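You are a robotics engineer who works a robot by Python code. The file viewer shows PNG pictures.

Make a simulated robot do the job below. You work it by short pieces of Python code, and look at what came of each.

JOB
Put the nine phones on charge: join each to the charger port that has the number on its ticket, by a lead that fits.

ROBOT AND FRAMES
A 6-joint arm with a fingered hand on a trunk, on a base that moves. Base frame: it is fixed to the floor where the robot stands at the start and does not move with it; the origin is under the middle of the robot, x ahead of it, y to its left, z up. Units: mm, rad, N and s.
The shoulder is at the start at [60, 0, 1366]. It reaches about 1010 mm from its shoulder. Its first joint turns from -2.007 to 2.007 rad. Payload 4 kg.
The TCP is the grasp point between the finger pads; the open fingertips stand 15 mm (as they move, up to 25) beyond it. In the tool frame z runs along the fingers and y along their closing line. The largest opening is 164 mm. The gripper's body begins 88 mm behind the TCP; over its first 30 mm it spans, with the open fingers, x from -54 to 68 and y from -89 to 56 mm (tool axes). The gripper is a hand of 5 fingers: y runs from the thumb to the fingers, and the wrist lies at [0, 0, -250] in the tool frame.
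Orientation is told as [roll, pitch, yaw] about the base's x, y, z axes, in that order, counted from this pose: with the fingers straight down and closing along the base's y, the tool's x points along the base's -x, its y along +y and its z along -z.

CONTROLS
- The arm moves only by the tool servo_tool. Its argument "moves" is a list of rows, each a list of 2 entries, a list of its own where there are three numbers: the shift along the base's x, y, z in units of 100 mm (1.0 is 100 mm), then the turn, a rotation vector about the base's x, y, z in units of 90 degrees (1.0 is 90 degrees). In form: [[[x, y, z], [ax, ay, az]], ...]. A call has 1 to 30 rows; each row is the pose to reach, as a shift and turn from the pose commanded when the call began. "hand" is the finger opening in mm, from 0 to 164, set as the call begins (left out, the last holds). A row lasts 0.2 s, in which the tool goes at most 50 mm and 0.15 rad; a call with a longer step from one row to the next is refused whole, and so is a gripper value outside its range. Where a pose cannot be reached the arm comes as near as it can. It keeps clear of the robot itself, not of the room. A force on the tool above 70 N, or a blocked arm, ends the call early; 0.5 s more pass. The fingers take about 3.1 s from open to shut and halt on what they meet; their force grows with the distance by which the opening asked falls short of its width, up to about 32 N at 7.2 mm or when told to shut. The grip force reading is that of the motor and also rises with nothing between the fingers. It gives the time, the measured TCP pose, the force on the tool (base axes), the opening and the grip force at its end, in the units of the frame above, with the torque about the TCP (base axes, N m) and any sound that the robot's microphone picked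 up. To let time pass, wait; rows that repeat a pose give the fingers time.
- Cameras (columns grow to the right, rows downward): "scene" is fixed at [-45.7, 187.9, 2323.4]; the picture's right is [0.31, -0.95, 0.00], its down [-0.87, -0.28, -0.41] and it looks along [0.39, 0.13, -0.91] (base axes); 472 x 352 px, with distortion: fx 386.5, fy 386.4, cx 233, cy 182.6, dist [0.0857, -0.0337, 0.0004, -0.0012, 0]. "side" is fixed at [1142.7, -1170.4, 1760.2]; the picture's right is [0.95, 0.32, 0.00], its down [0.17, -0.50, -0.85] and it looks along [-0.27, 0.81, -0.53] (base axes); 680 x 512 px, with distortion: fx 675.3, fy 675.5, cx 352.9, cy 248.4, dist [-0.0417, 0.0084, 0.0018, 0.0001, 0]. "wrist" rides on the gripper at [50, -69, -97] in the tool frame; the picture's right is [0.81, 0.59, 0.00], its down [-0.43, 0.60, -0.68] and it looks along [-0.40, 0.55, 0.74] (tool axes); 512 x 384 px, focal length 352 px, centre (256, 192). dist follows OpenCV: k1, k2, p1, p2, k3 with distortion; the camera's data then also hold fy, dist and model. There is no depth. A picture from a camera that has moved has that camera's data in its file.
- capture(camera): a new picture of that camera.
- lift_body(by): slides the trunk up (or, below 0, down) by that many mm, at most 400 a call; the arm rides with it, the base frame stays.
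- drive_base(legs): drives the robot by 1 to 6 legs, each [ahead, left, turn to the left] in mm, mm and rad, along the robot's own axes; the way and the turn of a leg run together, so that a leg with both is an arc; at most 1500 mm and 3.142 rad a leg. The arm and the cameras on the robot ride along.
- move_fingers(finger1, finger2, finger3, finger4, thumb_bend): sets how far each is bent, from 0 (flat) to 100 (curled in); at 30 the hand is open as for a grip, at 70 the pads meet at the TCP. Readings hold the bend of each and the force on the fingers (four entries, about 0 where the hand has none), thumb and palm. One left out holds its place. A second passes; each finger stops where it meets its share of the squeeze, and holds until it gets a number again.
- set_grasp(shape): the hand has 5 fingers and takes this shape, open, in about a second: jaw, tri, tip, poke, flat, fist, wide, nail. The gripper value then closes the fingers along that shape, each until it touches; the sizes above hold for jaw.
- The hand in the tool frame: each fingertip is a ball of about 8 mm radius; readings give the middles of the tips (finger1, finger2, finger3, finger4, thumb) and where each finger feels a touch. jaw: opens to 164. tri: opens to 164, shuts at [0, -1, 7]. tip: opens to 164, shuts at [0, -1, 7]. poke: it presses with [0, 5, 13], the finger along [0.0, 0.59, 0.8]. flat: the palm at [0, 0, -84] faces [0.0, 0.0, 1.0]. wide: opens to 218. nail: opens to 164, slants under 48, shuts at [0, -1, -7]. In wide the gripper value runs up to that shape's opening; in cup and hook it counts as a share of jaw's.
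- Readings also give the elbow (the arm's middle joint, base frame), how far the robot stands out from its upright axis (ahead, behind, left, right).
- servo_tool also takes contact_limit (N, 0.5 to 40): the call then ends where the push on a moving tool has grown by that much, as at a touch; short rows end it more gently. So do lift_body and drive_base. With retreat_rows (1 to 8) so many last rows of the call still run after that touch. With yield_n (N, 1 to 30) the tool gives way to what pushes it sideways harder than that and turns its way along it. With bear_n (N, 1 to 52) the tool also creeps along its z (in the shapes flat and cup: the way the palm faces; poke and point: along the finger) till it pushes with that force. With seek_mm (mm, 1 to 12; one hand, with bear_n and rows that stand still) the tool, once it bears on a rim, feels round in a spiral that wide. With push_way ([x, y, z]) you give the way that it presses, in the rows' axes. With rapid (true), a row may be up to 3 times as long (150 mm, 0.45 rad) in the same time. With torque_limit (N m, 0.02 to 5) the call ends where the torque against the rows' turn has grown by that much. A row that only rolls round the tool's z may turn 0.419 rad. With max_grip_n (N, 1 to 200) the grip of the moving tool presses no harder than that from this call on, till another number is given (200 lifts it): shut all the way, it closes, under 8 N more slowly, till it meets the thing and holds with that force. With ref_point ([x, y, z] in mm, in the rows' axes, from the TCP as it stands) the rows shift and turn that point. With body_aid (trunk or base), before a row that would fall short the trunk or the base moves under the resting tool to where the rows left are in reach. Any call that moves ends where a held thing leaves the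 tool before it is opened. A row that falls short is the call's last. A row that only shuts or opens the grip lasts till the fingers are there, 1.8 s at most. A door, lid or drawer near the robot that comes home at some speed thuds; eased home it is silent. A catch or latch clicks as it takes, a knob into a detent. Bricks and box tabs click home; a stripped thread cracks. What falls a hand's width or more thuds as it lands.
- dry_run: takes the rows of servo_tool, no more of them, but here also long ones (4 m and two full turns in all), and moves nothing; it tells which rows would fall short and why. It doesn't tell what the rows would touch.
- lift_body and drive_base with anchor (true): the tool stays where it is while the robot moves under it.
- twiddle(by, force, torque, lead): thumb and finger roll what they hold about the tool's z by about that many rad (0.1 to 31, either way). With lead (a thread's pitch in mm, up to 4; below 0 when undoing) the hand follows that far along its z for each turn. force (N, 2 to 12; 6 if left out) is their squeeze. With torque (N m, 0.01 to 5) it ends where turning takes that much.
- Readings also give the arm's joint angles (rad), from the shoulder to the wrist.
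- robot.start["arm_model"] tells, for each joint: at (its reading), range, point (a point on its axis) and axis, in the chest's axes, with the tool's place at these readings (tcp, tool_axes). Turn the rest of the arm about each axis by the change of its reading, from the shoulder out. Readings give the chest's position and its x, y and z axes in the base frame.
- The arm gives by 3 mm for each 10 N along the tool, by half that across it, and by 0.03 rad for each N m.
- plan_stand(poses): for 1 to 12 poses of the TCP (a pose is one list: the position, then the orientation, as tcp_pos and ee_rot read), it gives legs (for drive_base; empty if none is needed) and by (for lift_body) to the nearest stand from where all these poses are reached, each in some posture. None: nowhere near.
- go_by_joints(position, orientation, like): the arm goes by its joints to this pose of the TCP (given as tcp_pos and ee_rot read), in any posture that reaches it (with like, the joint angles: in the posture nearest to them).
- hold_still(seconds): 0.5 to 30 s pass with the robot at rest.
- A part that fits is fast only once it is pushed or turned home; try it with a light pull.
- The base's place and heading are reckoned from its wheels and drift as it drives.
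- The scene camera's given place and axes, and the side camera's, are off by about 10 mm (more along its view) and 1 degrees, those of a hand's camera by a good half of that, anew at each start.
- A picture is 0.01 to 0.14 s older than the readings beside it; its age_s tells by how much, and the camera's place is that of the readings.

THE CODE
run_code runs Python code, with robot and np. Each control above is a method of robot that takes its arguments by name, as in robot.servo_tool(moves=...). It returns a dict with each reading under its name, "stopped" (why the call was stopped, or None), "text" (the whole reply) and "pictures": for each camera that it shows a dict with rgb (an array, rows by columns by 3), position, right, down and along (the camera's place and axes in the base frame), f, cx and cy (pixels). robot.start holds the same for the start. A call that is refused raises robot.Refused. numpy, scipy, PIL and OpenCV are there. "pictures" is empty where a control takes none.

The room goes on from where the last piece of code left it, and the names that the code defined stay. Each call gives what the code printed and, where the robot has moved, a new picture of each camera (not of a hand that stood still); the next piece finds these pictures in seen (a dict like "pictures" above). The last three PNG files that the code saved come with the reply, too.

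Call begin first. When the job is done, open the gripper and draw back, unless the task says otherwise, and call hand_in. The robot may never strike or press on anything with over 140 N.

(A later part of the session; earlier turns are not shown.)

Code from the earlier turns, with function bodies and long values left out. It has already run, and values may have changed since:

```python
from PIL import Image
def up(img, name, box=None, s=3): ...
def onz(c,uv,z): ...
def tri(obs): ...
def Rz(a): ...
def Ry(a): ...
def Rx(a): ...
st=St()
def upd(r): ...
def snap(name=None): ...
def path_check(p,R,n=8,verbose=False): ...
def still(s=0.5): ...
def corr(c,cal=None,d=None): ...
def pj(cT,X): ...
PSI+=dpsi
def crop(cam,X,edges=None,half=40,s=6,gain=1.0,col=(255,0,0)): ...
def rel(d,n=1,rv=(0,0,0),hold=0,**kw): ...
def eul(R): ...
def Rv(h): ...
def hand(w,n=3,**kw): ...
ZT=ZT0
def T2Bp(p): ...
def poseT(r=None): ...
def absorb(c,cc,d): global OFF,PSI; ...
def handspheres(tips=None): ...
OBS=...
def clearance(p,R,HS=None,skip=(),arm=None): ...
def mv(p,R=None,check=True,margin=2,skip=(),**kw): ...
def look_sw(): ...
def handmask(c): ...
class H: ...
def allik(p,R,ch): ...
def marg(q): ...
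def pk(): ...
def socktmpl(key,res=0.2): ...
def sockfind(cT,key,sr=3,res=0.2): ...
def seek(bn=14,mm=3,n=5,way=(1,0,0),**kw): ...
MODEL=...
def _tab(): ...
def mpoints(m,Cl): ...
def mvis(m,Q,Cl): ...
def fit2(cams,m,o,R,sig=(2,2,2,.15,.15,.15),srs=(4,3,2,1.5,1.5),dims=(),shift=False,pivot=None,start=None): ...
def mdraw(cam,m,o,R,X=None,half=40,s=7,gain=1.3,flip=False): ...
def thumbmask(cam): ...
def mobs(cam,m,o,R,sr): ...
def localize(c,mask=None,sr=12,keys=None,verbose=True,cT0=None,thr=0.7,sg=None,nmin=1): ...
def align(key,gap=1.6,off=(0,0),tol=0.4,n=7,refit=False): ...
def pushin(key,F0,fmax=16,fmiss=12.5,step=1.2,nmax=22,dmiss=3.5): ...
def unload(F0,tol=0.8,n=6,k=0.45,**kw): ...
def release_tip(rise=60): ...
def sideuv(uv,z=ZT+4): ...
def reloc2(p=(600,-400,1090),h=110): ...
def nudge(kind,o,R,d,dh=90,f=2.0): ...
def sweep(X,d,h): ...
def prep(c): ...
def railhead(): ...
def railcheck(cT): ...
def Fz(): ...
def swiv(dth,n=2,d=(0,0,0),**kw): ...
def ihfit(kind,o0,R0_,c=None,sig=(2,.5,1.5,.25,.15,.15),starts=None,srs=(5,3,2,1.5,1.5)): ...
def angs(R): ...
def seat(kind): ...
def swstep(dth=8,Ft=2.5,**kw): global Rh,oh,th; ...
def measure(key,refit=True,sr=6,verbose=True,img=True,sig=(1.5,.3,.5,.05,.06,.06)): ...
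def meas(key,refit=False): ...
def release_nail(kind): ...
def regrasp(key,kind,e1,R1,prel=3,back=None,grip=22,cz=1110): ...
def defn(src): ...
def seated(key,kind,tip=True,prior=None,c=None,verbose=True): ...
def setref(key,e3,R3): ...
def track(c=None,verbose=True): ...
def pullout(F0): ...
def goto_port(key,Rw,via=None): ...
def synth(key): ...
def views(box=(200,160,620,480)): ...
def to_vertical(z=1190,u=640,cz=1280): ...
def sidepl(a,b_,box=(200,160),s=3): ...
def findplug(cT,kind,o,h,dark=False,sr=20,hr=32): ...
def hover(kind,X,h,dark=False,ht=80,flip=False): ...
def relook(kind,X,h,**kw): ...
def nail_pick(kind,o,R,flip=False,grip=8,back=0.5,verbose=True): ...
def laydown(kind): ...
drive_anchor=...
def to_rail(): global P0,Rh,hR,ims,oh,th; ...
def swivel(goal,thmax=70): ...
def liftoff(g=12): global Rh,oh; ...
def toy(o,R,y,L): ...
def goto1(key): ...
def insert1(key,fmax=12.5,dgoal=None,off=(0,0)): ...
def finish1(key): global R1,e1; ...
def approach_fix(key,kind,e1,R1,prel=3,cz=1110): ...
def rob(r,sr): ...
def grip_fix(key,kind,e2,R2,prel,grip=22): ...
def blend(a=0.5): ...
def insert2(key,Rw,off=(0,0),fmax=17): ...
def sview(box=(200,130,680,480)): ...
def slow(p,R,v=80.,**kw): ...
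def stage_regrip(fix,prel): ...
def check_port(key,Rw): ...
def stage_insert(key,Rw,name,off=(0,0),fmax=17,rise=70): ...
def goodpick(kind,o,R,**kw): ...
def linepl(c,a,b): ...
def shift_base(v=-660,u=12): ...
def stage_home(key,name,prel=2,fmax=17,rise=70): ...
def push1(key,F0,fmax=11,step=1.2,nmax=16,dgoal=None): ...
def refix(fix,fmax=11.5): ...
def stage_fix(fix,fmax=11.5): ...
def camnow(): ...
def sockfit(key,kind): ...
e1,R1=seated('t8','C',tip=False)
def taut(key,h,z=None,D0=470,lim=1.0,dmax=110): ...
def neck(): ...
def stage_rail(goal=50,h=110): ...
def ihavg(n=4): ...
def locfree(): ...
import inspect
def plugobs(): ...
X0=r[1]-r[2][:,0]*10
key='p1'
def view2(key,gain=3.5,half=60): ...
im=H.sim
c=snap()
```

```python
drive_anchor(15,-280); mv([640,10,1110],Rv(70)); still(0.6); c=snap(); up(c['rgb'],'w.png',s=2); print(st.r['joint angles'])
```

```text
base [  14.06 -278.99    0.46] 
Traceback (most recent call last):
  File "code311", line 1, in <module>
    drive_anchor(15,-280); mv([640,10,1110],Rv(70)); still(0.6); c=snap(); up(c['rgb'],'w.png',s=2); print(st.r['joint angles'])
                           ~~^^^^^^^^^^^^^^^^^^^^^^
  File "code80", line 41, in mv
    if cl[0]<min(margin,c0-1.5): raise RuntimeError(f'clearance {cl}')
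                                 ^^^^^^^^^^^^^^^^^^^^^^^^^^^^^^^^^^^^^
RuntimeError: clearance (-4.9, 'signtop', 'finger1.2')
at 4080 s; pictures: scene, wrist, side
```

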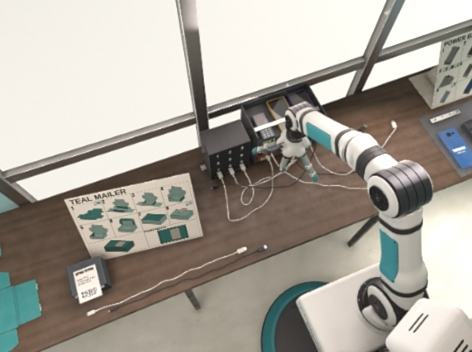

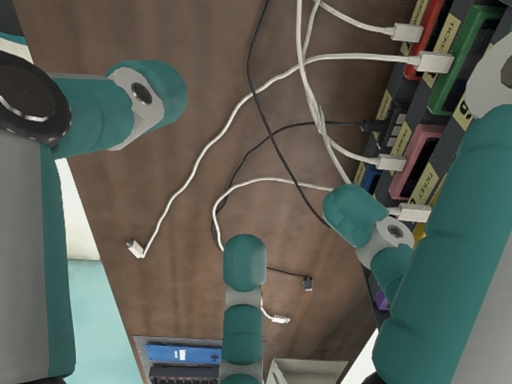

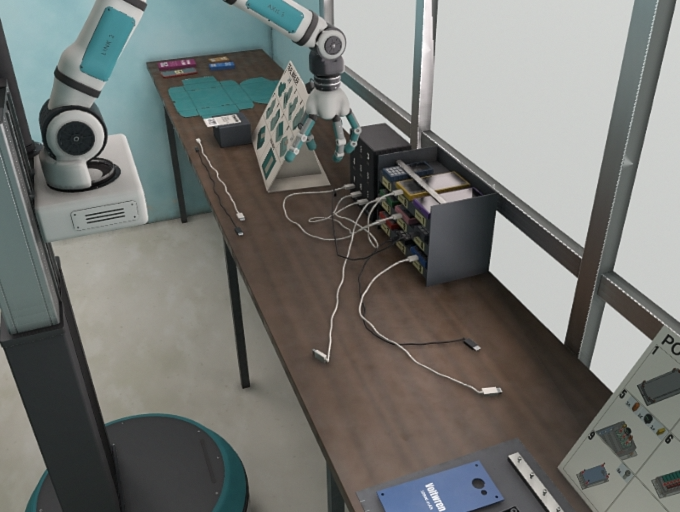

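```python
mv([630,-5,1150],Rv(80)); still(0.6); c=snap(); up(c['rgb'],'w.png',s=2); print(st.r['joint angles'])
```

```text
[-0.449, 0.609, 0.0, 1.415, 0.0, 1.115, 0.63]
at 4083 s; pictures: scene, wrist, side, w.png
```

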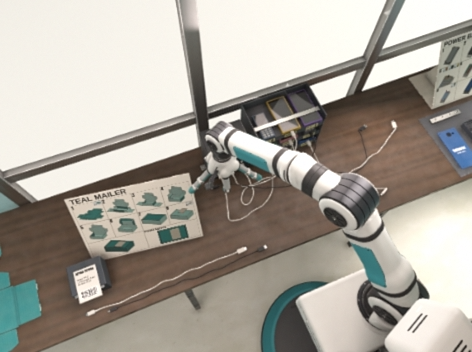

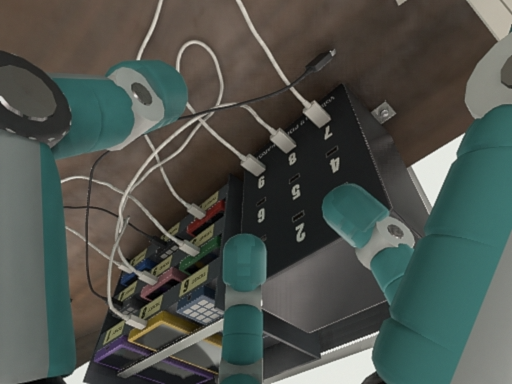

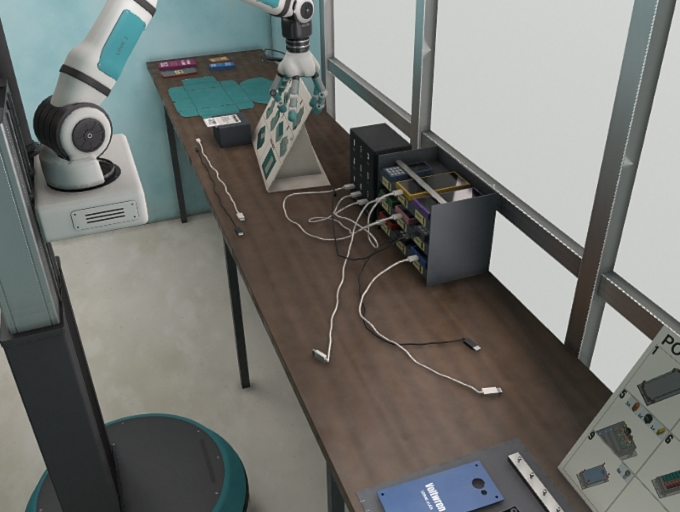

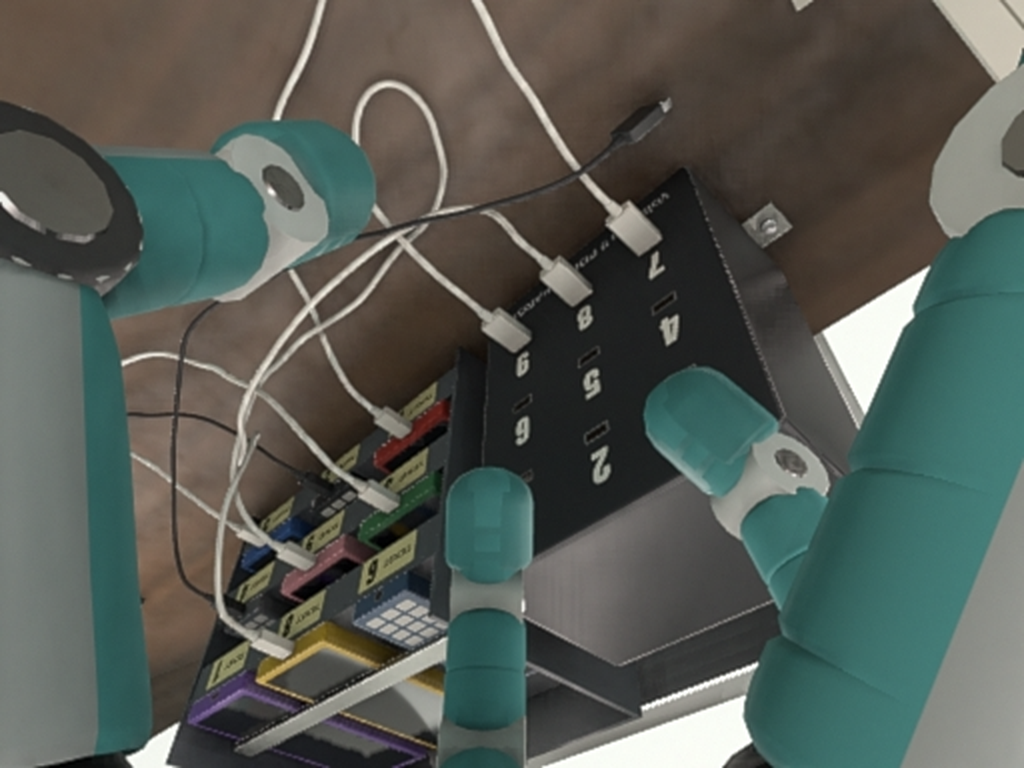

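```python
cc,d=localize(c,mask=handmask(c),sr=14); cA=cc or corr(c)
if cc is not None: absorb(c,cc,d)
mv([630,-30,1040],Rv(95)); still(0.6); c2=snap(); cB,d=localize(c2,mask=handmask(c2),sr=8); cB=cB or corr(c2)
for z in (855,870,885): print(z,onz(cA,(617/2,138/2),z).round(0),onz(cA,(668/2,103/2),z).round(0))
X0=onz(cA,(640/2,122/2),865)
Image.fromarray(np.hstack([crop(cA,X0,None,50,7,2.0),crop(cB,X0,None,50,7,2.0)])).save('ih.png'); print(pj(cA,X0),pj(cB,X0)); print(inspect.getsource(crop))
```

```text
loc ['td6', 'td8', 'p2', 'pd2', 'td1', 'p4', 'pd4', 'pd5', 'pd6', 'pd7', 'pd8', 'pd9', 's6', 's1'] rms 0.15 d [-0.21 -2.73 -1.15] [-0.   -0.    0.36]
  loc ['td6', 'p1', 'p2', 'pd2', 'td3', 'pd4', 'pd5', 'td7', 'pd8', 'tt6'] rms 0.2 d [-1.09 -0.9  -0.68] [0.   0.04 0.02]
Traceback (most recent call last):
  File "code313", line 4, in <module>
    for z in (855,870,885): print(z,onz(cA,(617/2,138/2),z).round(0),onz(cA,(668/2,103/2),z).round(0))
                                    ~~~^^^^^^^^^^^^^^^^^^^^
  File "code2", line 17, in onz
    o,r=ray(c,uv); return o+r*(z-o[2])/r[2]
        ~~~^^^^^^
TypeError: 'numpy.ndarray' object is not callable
at 4084 s; pictures: scene, wrist, side
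```

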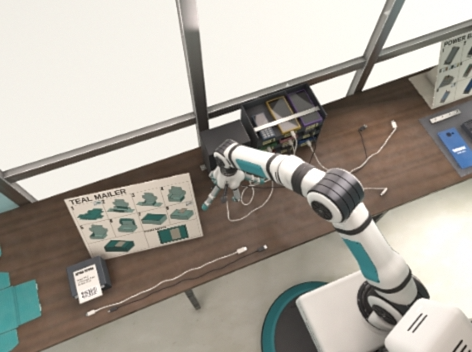

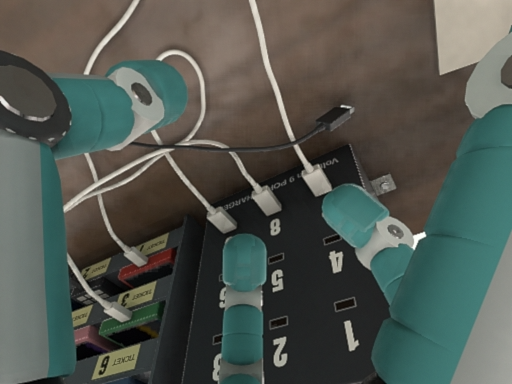

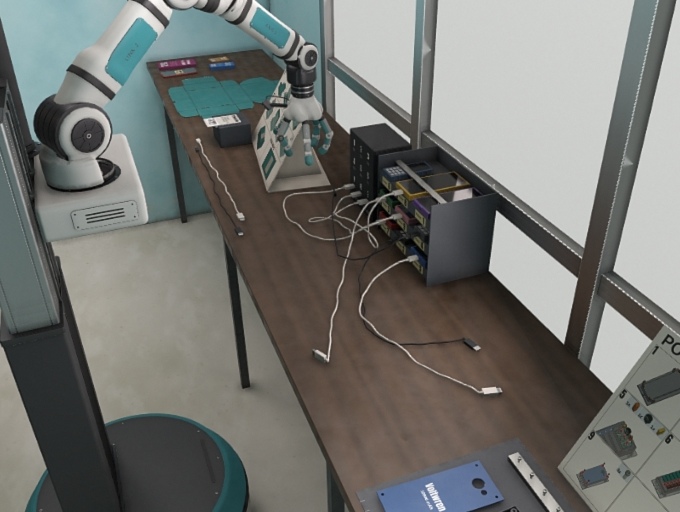

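```python
import linecache, ast
names={}
for fn in list(linecache.cache):
    if not (fn.startswith('code') or fn.startswith('<') or 'defn' in fn): continue
    src=''.join(linecache.getlines(fn))
    try: tree=ast.parse(src)
    except Exception: continue
    for n in tree.body:
        if isinstance(n,ast.FunctionDef): names[n.name]=(fn,ast.get_source_segment(src,n))
print(len(names),[k for k in names if not callable(globals().get(k))]); print(names.get('ray'))
```

```text
197 ['ray', 'F', 'th']
('code2', "def ray(c,uv):\n    K,d=camK(c)\n    p=cv2.undistortPoints(np.array([[uv]],float),K,d)[0,0]\n    r=camR(c).T@np.array([p[0],p[1],1.]); return np.array(c['position'],float), r/np.linalg.norm(r)")
at 4084 s; pictures: none, as the robot has not moved
```

```python
defn(names['ray'][1]); print(names['F'][0],names['th'][0]); print(sorted(names))
for z in (855,870,885): print(z,onz(cA,(617/2,138/2),z).round(0),onz(cA,(668/2,103/2),z).round(0))
X0=onz(cA,(640/2,122/2),875)
Image.fromarray(np.hstack([crop(cA,X0,None,50,7,2.0),crop(cB,X0,None,50,7,2.0)])).save('ih.png'); print(pj(cA,X0),pj(cB,X0))
```

```text
code11 code75
['B2T', 'B2Tp', 'BA', 'F', 'F15', 'Fz', 'R2e', 'Rins', 'Rrail', 'Rv', 'Rx', 'Ry', 'Rz', 'T2B', 'T2Bp', 'Z', '_tab', 'absorb', 'align', 'allik', 'angs', 'approach_fix', 'baseT', 'blend', 'boxedges', 'boxes', 'cZ', 'cam2tool', 'camK', 'camR', 'camT', 'camnow', 'chT', 'check_port', 'chest', 'clearance', 'corr', 'correct', 'creep', 'crop', 'defn', 'draw', 'drive_to', 'e2R', 'edgeobs', 'eul', 'findplug', 'fine', 'fing', 'finger_pts', 'finish1', 'fit2', 'fitplug', 'fixT', 'fixcam', 'fk', 'gather', 'go', 'goT', 'goodpick', 'goto1', 'goto_port', 'gray', 'gridded', 'grip2tool', 'grip_fix', 'gripframe', 'gripnow', 'hand', 'handmask', 'handspheres', 'hitbox', 'hover',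 'ihavg', 'ihfit', 'ik', 'ikT', 'inhand', 'insert1', 'insert2', 'laydown', 'liftoff', 'linepl', 'localize', 'locfree', 'look2', 'look_sw', 'lookloc', 'marg', 'match', 'mdraw', 'meas', 'measure', 'mobs', 'mpoints', 'mv', 'mvg', 'mvis', 'nail_pick', 'nailtuck', 'neck', 'nudge', 'obs', 'occ_teal', 'onplane', 'onz', 'ortho', 'patch', 'path_check', 'pedges', 'peek', 'pinch', 'pj', 'pk', 'plugedges', 'plugobs', 'pose', 'poseT', 'prep', 'proj', 'pullout', 'push1', 'push2', 'pushin', 'railcheck', 'railedges', 'railhead', 'ray', 'refix', 'regrasp', 'rel', 'release_nail', 'release_tip', 'reloc', 'reloc2', 'relook', 'rep', 'repn', 'rob', 'rows_to', 'samples', 'seat', 'seated', 'seek', 'setgrip', 'setref', 'sheet', 'shift_base', 'show', 'sidepl', 'sideuv', 'slow', 'snap', 'sockedges', 'sockfind', 'sockfit', 'socktmpl', 'stage_fix', 'stage_home', 'stage_insert', 'stage_rail', 'stage_regrip', 'stepF', 'still', 'sview', 'sweep', 'swiv', 'swivel', 'swstep', 'synth', 't2', 'taut', 'tc', 'tcrop', 'tealmask', 'th', 'thumbmask', 'tipsG', 'tipsr', 'to_rail', 'to_vertical', 'toolfor', 'toolfromcam', 'toy', 'track', 'tri', 'trunk', 'tuck', 'tuck_hover', 'two', 'uncrop', 'unload', 'untuck', 'up', 'upd', 'view2', 'views']
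855 [729. -20. 855.] [733.  13. 855.]
870 [723. -17. 870.] [727.  14. 870.]
885 [717. -14. 885.] [721.  16. 885.]
[320.  61.] [334.82 117.14]
at 4084 s; pictures: ih.png
```

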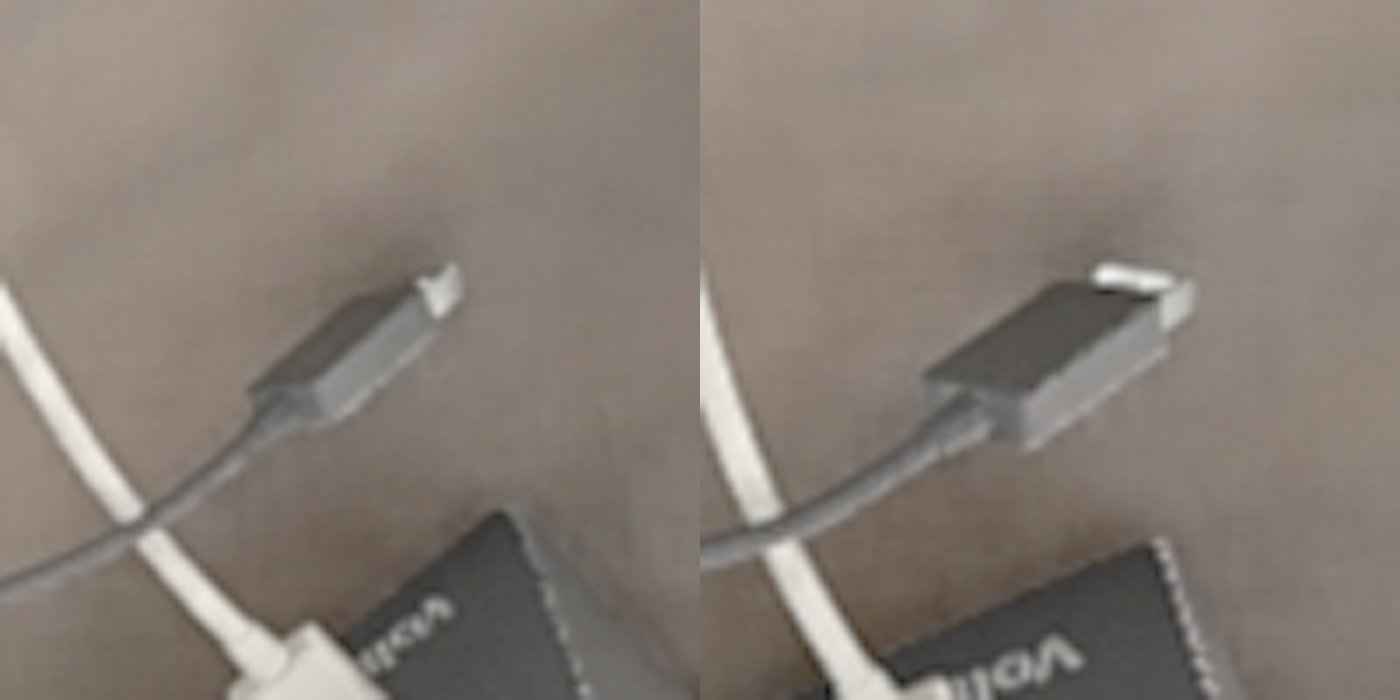

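```python
mv([600,-130,1040],Rv(80)); still(0.6); c=snap(); c1_,d=localize(c,mask=handmask(c),sr=8); c1_=c1_ or corr(c)
mv([660,-130,1060],Rv(60)); still(0.6); c=snap(); c2_,d=localize(c,mask=handmask(c),sr=8); c2_=c2_ or corr(c)
up(c1_['rgb'],'w1.png',s=2); up(c2_['rgb'],'w2.png',s=2)
```

```text
loc ['td6', 'tt6'] rms 0.02 d [-0.42  0.29 -0.64] [ 0.01  0.02 -0.  ]
  loc ['td6', 'p3', 'td3', 'p5', 'p6', 'pd6', 'pd8', 'pd9', 'tt6', 's6'] rms 0.26 d [-0.18  0.01  0.42] [-0.06  0.01  0.03]
at 4088 s; pictures: scene, wrist, side, w1.png, w2.png
```

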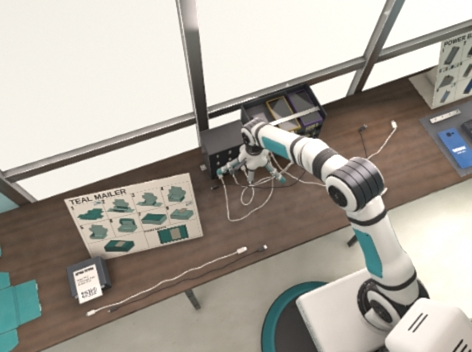

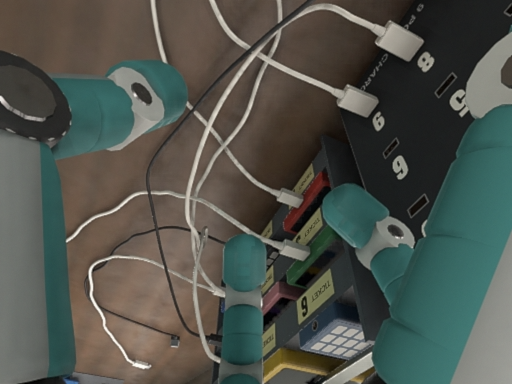

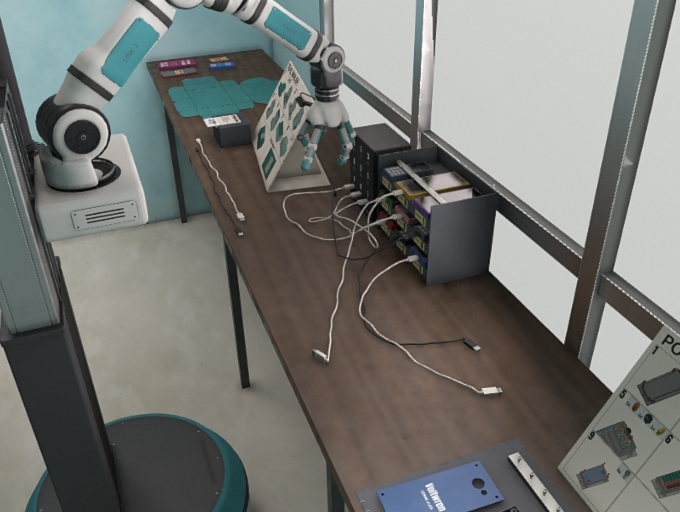

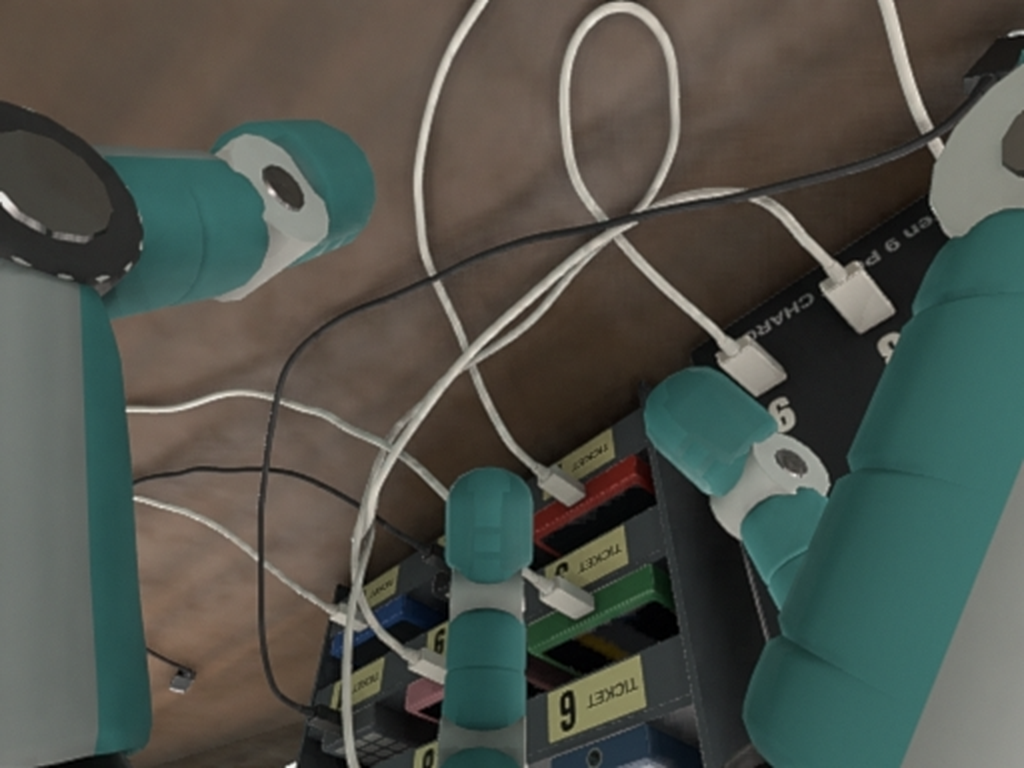

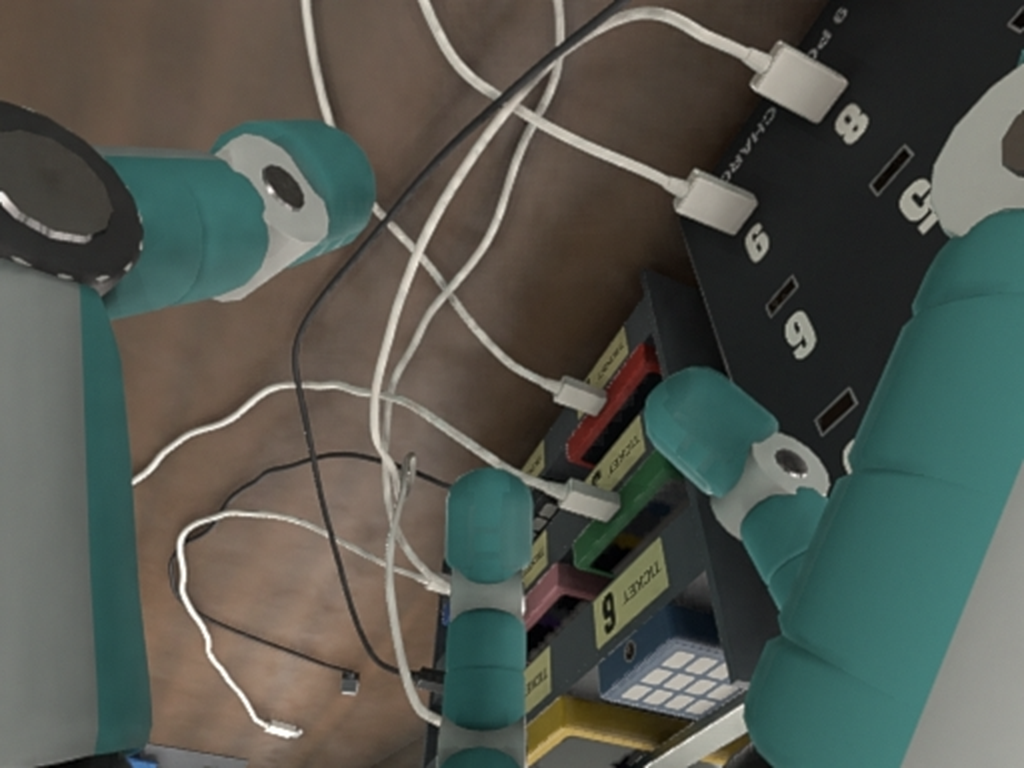

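```python
defn('''
def curve3(ca,pa,cb,pb,s=2.,zr=(850,1060)):
    pb=np.array(pb,float)/s; t=np.linspace(0,len(pb)-1,600); Q=np.stack([np.interp(t,np.arange(len(pb)),pb[:,k]) for k in(0,1)],1); outp=[]
    for uv in pa:
        Xs=np.array([onz(ca,np.array(uv)/s,z) for z in np.arange(zr[0],zr[1],1.)]); U=pj(cb,Xs); D=np.linalg.norm(U[:,None]-Q[None],axis=2).min(1); i=D.argmin(); outp.append(Xs[i]); print(uv,Xs[i].round(0),round(D[i],1))
    return np.array(outp)
''')
blk=curve3(c1_,[(760,190),(640,214),(530,239),(440,275),(340,316),(290,362),(272,420),(262,520),(263,640)],c2_,[(620,0),(545,65),(460,135),(390,215),(320,300),(297,345),(300,400),(320,500),(350,610),(385,668)])
print()
wht=curve3(c1_,[(640,216),(560,272),(470,355),(400,445),(360,530)],c2_,[(650,14),(590,37),(520,95),(450,190),(400,300),(378,390),(378,440)])
```

```text
(760, 190) [684. -88. 909.] 2.0
(640, 214) [ 672. -128.  889.] 0.2
(530, 239) [ 655. -173.  874.] 0.3
(440, 275) [ 643. -218.  866.] 0.2
(340, 316) [ 627. -280.  853.] 0.3
(290, 362) [ 621. -310.  869.] 0.1
(272, 420) [ 633. -341.  881.] 0.1
(262, 520) [ 660. -381.  909.] 0.1
(263, 640) [ 698. -421.  949.] 0.2

(640, 216) [ 675. -130.  884.] 0.2
(560, 272) [ 662. -163.  903.] 0.2
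(470, 355) [ 657. -209.  920.] 0.1
(400, 445) [ 661. -256.  936.] 0.1
(360, 530) [ 668. -288.  959.] 18.8
at 4088 s; pictures: none, as the robot has not moved
```

```python
cA_,cB_=prep(cA),prep(cB); gA=MODEL['A']
rear,er=tri([(cA,(270+285/7,11+402/7)),(cB,(284+(975-700)/7,67+410/7))]); nose,en=tri([(cA,(270+440/7,11+275/7)),(cB,(284+(1145-700)/7,67+275/7))]); print(rear,er,nose,en)
ax=(nose-rear)/np.linalg.norm(nose-rear); print(ax,np.linalg.norm(nose-rear)); cand=[]
for pit in (30,42,54):
  for ro in (40,60,80,100,120):
    R_=Rz(np.arctan2(ax[1],ax[0]))@Ry(np.radians(pit))@Rx(np.radians(ro)); o_=(rear+nose)/2+R_[:,0]*(gA['L']-gA['l'])/2
    o_,R_,mm,info=fit2([cA_,cB_],gA,o_,R_,sig=(4,4,4,.4,.3,.3),srs=(4,3,2,1.5,1.5),shift=True); cand.append((info['score'],o_,R_,info['cams']))
cand.sort(key=lambda r:-r[0])
for r in cand[:5]: print(r[0],r[1].round(1),eul(r[2]).round(0))
_,oP,RP,cs=cand[0]; Image.fromarray(np.hstack([mdraw(cs[0],gA,oP,RP,half=40,s=7,gain=2),mdraw(cs[1],gA,oP,RP,half=40,s=7,gain=2)])).save('ih.png'); print(RP.round(2))
print('sign corner',onz(cB,(438,73),ZT).round(0),onz(cB,(434,0),ZT).round(0),onz(cB,(475,62),ZT).round(0))
```

```text
[716.59 -11.26 888.71] [0.2, 0.2] [734.4   10.8  848.29] [0.9, 0.9]
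[ 0.36  0.45 -0.82] 49.367842057560004
116.7 [727.3   5.5 864. ] [82. 45. 66.]
115.8 [727.3   5.4 863.9] [82. 45. 66.]
115.3 [727.    5.4 864.5] [82. 45. 65.]
114.8 [727.1   5.5 864. ] [82. 45. 65.]
113.6 [727.3   5.4 863.9] [82. 45. 66.]
[[ 0.29  0.16  0.94]
 [ 0.65  0.69 -0.32]
 [-0.7   0.71  0.09]]
sign corner [742.  86. 851.] [683.  95. 851.] [747. 114. 851.]
at 4088 s; pictures: ih.png
```

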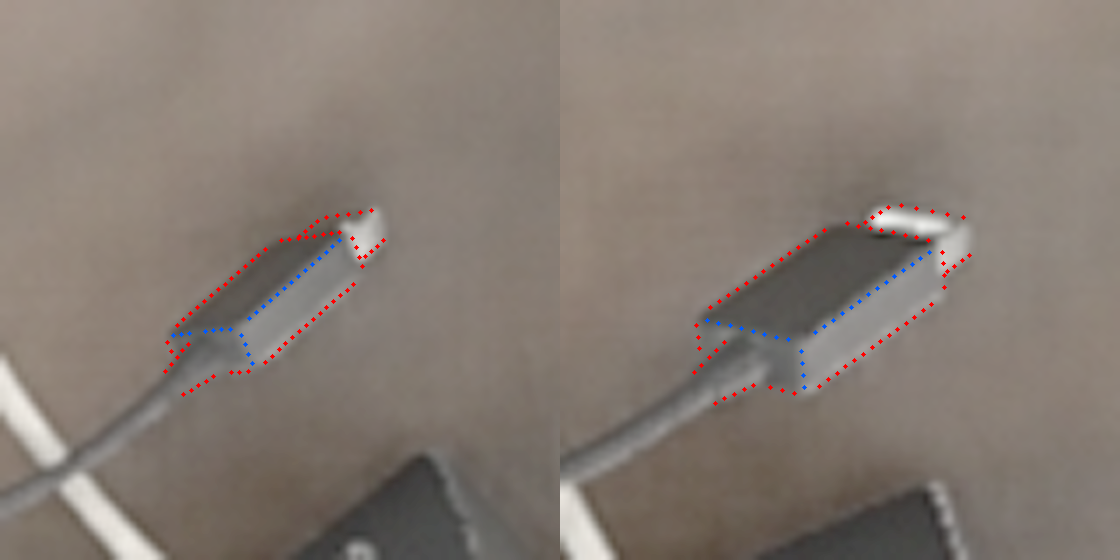

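```python
HSt=handspheres([[89.4,-28.8,5.7],[14,17.5,7],[-14,17.5,7],[-89.4,-28.8,5.7],[0,-22,7]])
OBS0=dict(OBS); OBS['sign']=([585,84,800],[750,530,990]); OBS['signtop']=([640,84,800],[745,530,1120])
OBS['c7']=([690,-38,885],[735,-31,906]); OBS['c8']=([680,-100,880],[735,-82,906])
Cn=oP-RP[:,0]*16; nn=RP[:,2]; outl=[]
for h in range(20,95,5):
  for tx in range(-30,31,5):
    for ty in range(-30,31,5):
        R_=Rv(h)@Rx(np.radians(tx))@Ry(np.radians(ty)); mis=np.degrees(np.arccos(abs(R_[:,1]@nn)))
        if mis>30: continue
        p_=Cn-R_@np.array([0,-1,7]); cl=min(clearance(p_-R_[:,2]*k,R_,HSt) for k in(0,25,50,80))
        outl.append((cl[0],h,tx,ty,round(mis),cl[1:]))
for lim in (10,15,20,25,30): print(lim,sorted([r for r in outl if r[4]<=lim],reverse=True)[:3])
```

```text
10 [(-10.5, 65, -10, 15, 8, ('table', 'finger4.2')), (-10.7, 80, -5, 10, 9, ('plug_p7', 'finger3.1')), (-10.7, 80, -10, 15, 10, ('plug_p7', 'finger3.2'))]
15 [(-9.8, 60, -5, 10, 11, ('sign', 'finger1.2')), (-10.5, 65, -10, 15, 8, ('table', 'finger4.2')), (-10.5, 60, -10, 15, 12, ('table', 'finger4.2'))]
20 [(-9.8, 60, -5, 10, 11, ('sign', 'finger1.2')), (-9.8, 55, 0, 15, 17, ('c7', 'finger3.2')), (-10.5, 65, -10, 15, 8, ('table', 'finger4.2'))]
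25 [(-9.5, 50, 0, 15, 22, ('c7', 'finger3.2')), (-9.8, 60, -5, 10, 11, ('sign', 'finger1.2')), (-9.8, 55, 0, 15, 17, ('c7', 'finger3.2'))]
30 [(-9.4, 45, 0, 15, 27, ('c7', 'finger3.2')), (-9.5, 50, 0, 15, 22, ('c7', 'finger3.2')), (-9.8, 60, -5, 10, 11, ('sign', 'finger1.2'))]
at 4088 s; pictures: none, as the robot has not moved
```

```python
w2=curve3(c1_,[(445,495),(390,445),(320,412),(250,393),(180,405)],c2_,[(560,490),(470,445),(400,400),(340,386),(270,388),(230,418),(180,442),(135,480)])
print(); w5=curve3(c1_,[(540,472),(495,420),(465,345),(432,270),(418,190),(440,90)],c2_,[(555,385),(500,355),(450,295),(410,245),(370,205),(330,125),(310,40)])
print(); w3=curve3(c1_,[(655,190),(560,285),(480,355),(400,425)],c2_,[(560,0),(550,90),(520,150),(495,225),(450,285),(405,360),(388,420)])
```

```text
(445, 495) [ 637. -188. 1015.] 0.1
(390, 445) [ 678. -294.  900.] 1.6
(320, 412) [ 654. -332.  866.] 0.1
(250, 393) [ 622. -360.  854.] 0.1
(180, 405) [ 599. -394.  856.] 0.1

(540, 472) [ 744. -254.  901.] 1.2
(495, 420) [ 709. -251.  890.] 0.1
(465, 345) [ 672. -233.  878.] 0.1
(432, 270) [ 637. -217.  870.] 0.1
(418, 190) [ 610. -196.  860.] 0.2
(440, 90) [ 590. -158.  857.] 5.4

(655, 190) [ 680. -123.  865.] 0.1
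(560, 285) [ 687. -184.  864.] 0.1
(480, 355) [ 679. -230.  883.] 0.0
(400, 425) [ 673. -280.  899.] 0.2
at 4088 s; pictures: none, as the robot has not moved
```

```python
OBS.pop('c7'); OBS.pop('c8'); mv([580,-260,1060],Rv(85)); upd(robot.set_grasp(shape='poke')); still(0.6); print(st.r['fingertips'])
```

```text
short 5.3 0.009
[[26.2, -9.3, -31.9], [16.1, 22.0, -31.0], [-15.9, 22.3, -32.3], [-25.7, -8.2, -31.8], [0.1, 0.4, 6.9]]
at 4091 s; pictures: scene, wrist, side
```

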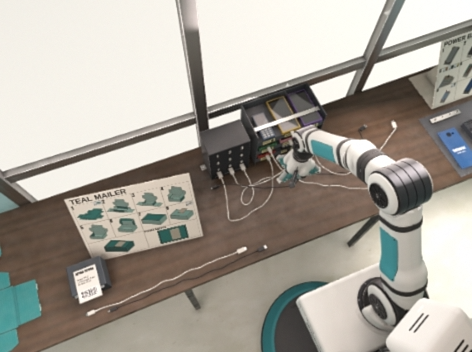

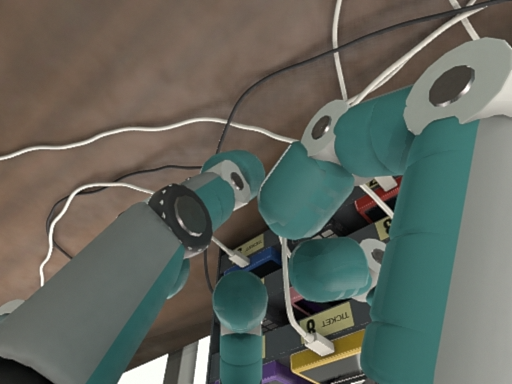

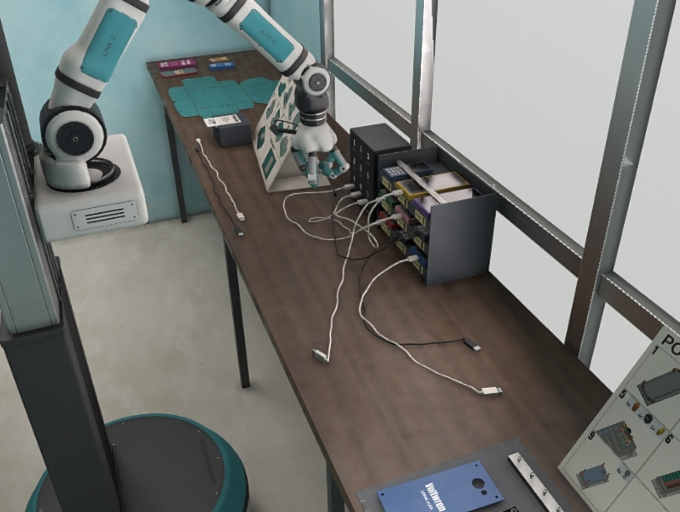

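```python
upd(robot.set_grasp(shape='tip')); hand(10,6,max_grip_n=200); still(1.0); f1=np.array(st.r['fingertips'][0]); print(st.r['fingertips'])
def Rf(hf,tilt=15):  # spare finger 1 points along heading hf, lowered by tilt
    return Rz(np.radians(hf))@Ry(np.radians(tilt))@Rv(18)
Rs=Rf(15); print((Rs@f1).round(1))
tipP=np.array([642,-279,ZT+8]); 
for P_,hf in (([642,-279],15),([560,-330],30),([470,-440],45)):
    R_=Rf(hf); p_=np.r_[P_,ZT+8]-R_@f1; print(p_.round(0),path_check(T2Bp(p_),Rz(PSI)@R_),clearance(p_,R_,skip=('table',)))
mv(tipP-Rs@f1+[-25,0,110],Rs); mv(tipP-Rs@f1+[-6,0,30],Rs); still(0.6)
```

```text
[[112.0, -37.1, -10.9], [8.4, 10.0, 7.2], [-7.8, 10.4, 6.3], [-110.5, -36.6, -8.0], [0.3, -13.2, 7.1]]
[ 73.3  92.  -14.1]
[ 569. -371.  873.] (np.float64(6.4392847160572485e-12), np.float64(0.12067137981226952), array([ 0.14,  0.98,  0.  ,  1.61, -0.14,  0.79,  0.98])) (62.9, 'plug_t8', 'wrist')
[ 513. -438.  873.] (np.float64(1.1904777092965459e-12), np.float64(0.07999351234063279), array([ 0.26,  0.9 ,  0.  ,  1.81, -0.3 ,  0.65,  0.75])) (123.1, 'plug_t8', 'wrist')
[ 453. -556.  873.] (np.float64(4.2958548131228614e-12), np.float64(0.0846376533243573), array([ 0.51,  0.86,  0.  ,  1.9 , -0.53,  0.51,  0.46])) (214.7, 'plug_t4', 'palm')
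at 4101 s; pictures: scene, wrist, side
```

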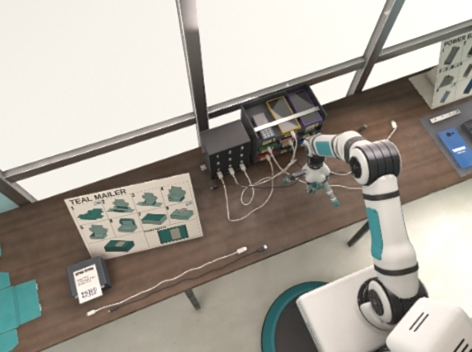

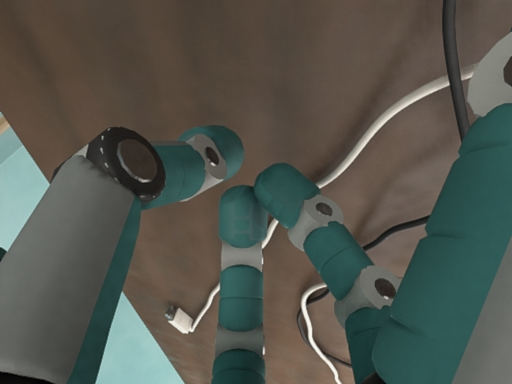

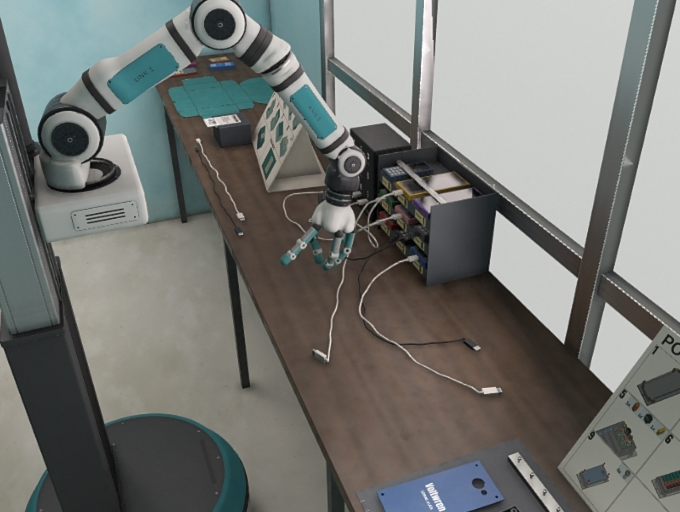

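```python
rel([-25,0,70],4)
def Rf(hf,tilt=25): return Rz(np.radians(hf))@Ry(np.radians(tilt))@Rv(-18.3)
f1=np.array(st.r['fingertips'][0]); Rs=Rf(15); print(f1,(Rs@f1).round(1))
for P_,hf in (([642,-279],15),([560,-330],30),([470,-440],45)):
    R_=Rf(hf); p_=np.r_[P_,ZT+8]-R_@f1; print(p_.round(0),path_check(T2Bp(p_),Rz(PSI)@R_),clearance(p_,R_,skip=('table',)))
mv(tipP-Rs@f1+[-30,0,110],Rs); mv(tipP-Rs@f1+[-4,0,25],Rs); still(0.6); sc=sview(); p,R=poseT(); print(p+R@f1)
```

```text
[112.  -37.1 -10.9] [107.7  28.9 -40. ]
[ 534. -308.  899.] (np.float64(4.4022859422466917e-13), np.float64(0.1095246869306501), array([ 0.01,  0.96,  0.  ,  1.63, -0.13,  0.99,  1.73])) (73.2, 'plug_t3', 'cam')
[ 463. -386.  899.] (np.float64(5.830154888349841e-13), np.float64(0.078468178058549), array([ 0.12,  0.84,  0.  ,  1.91, -0.36,  0.79,  1.57])) (133.4, 'plug_t8', 'wrist')
[ 391. -519.  899.] (np.float64(2.379928538601811e-12), np.float64(0.11009654609078356), array([ 0.41,  0.76,  0.  ,  2.1 , -0.77,  0.59,  1.43])) (230.0, 'plug_t8', 'wrist')
[ 638.   -277.81  882.34]
at 4106 s; pictures: scene, wrist, side, side.png
```

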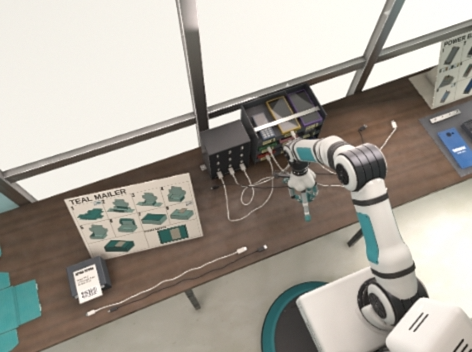

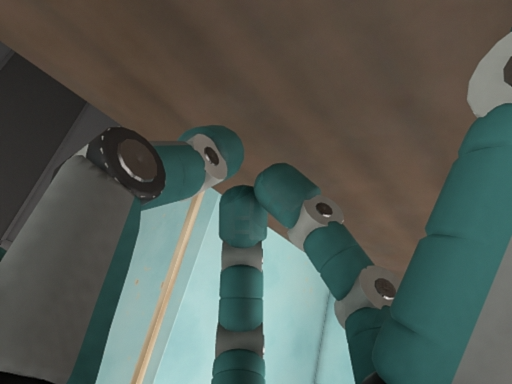

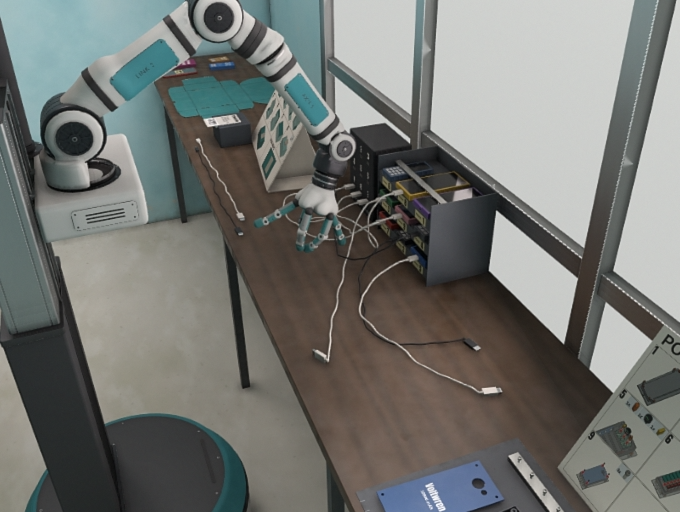

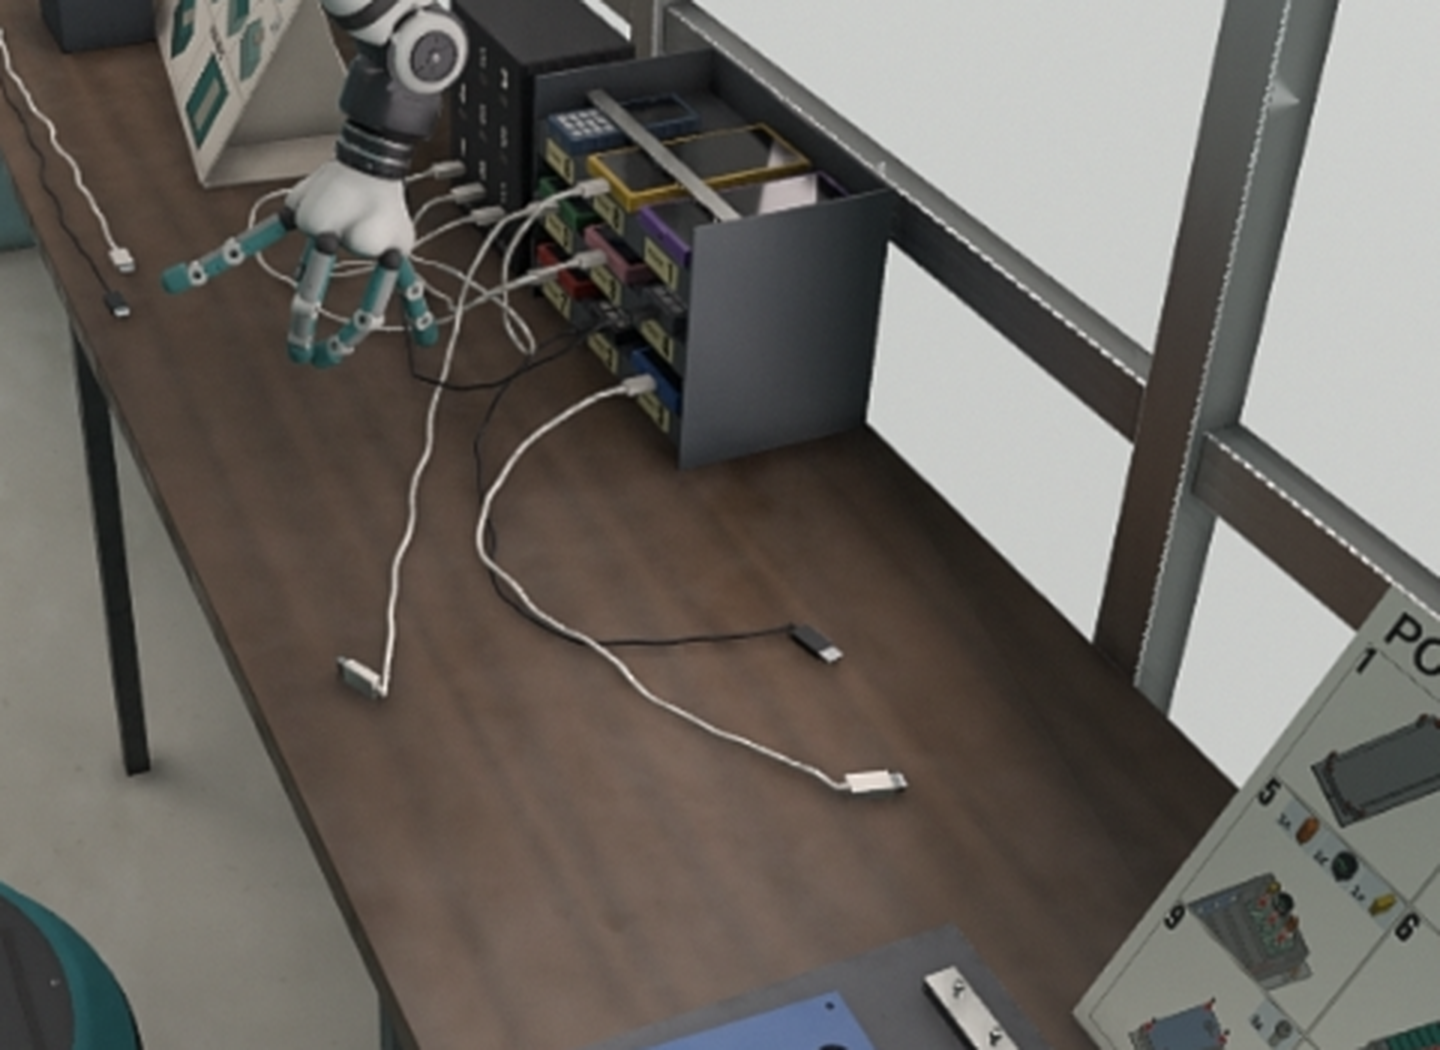

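```python
defn('''
def touchdown(f1,dz0=3.0,n=9):
    F0=Fz(); p,R=poseT(); z=(p+R@f1)[2]; rel([0,0,ZT+8+dz0-z],3,hold=3)
    for i in range(n):
        if (Fz()-F0)[2]>0.6 or st.r['finger forces'][0]>0.5: break
        rel([0,0,-1],1,hold=3)
    p,R=poseT(); print('  down',(p+R@f1).round(1),(Fz()-F0).round(1),st.r['finger forces'])
def fsweep(f1,d,turn=0,step=6):
    p,R=poseT(); n=int(np.linalg.norm(d)/step)+1
    rel(np.r_[d,0],n,rv=[0,0,np.radians(turn)],hold=2,contact_limit=4,ref_point=[float(x) for x in T2B(R@f1)]); p,R=poseT(); print('  swept',(p+R@f1).round(1),Fz().round(1),st.r['finger forces'],st.r['stopped'] or '')
''')
rel([4,0,0],1,hold=2); touchdown(f1); rel([0,0,0.5],1,hold=1); fsweep(f1,[-85,-45],15); sc=sview()
```

```text
down [ 642.5 -277.3  857.7] [0.3 0.2 2.9] [2.6, 0.1, 0.0, 0.0, 0.0, 0.0]
  swept [ 556.  -324.3  857.4] [ 0.7 -0.4  1.7] [0.5, 0.0, 0.1, 0.0, 0.1, 0.0]
at 4120 s; pictures: scene, wrist, side, side.png
```

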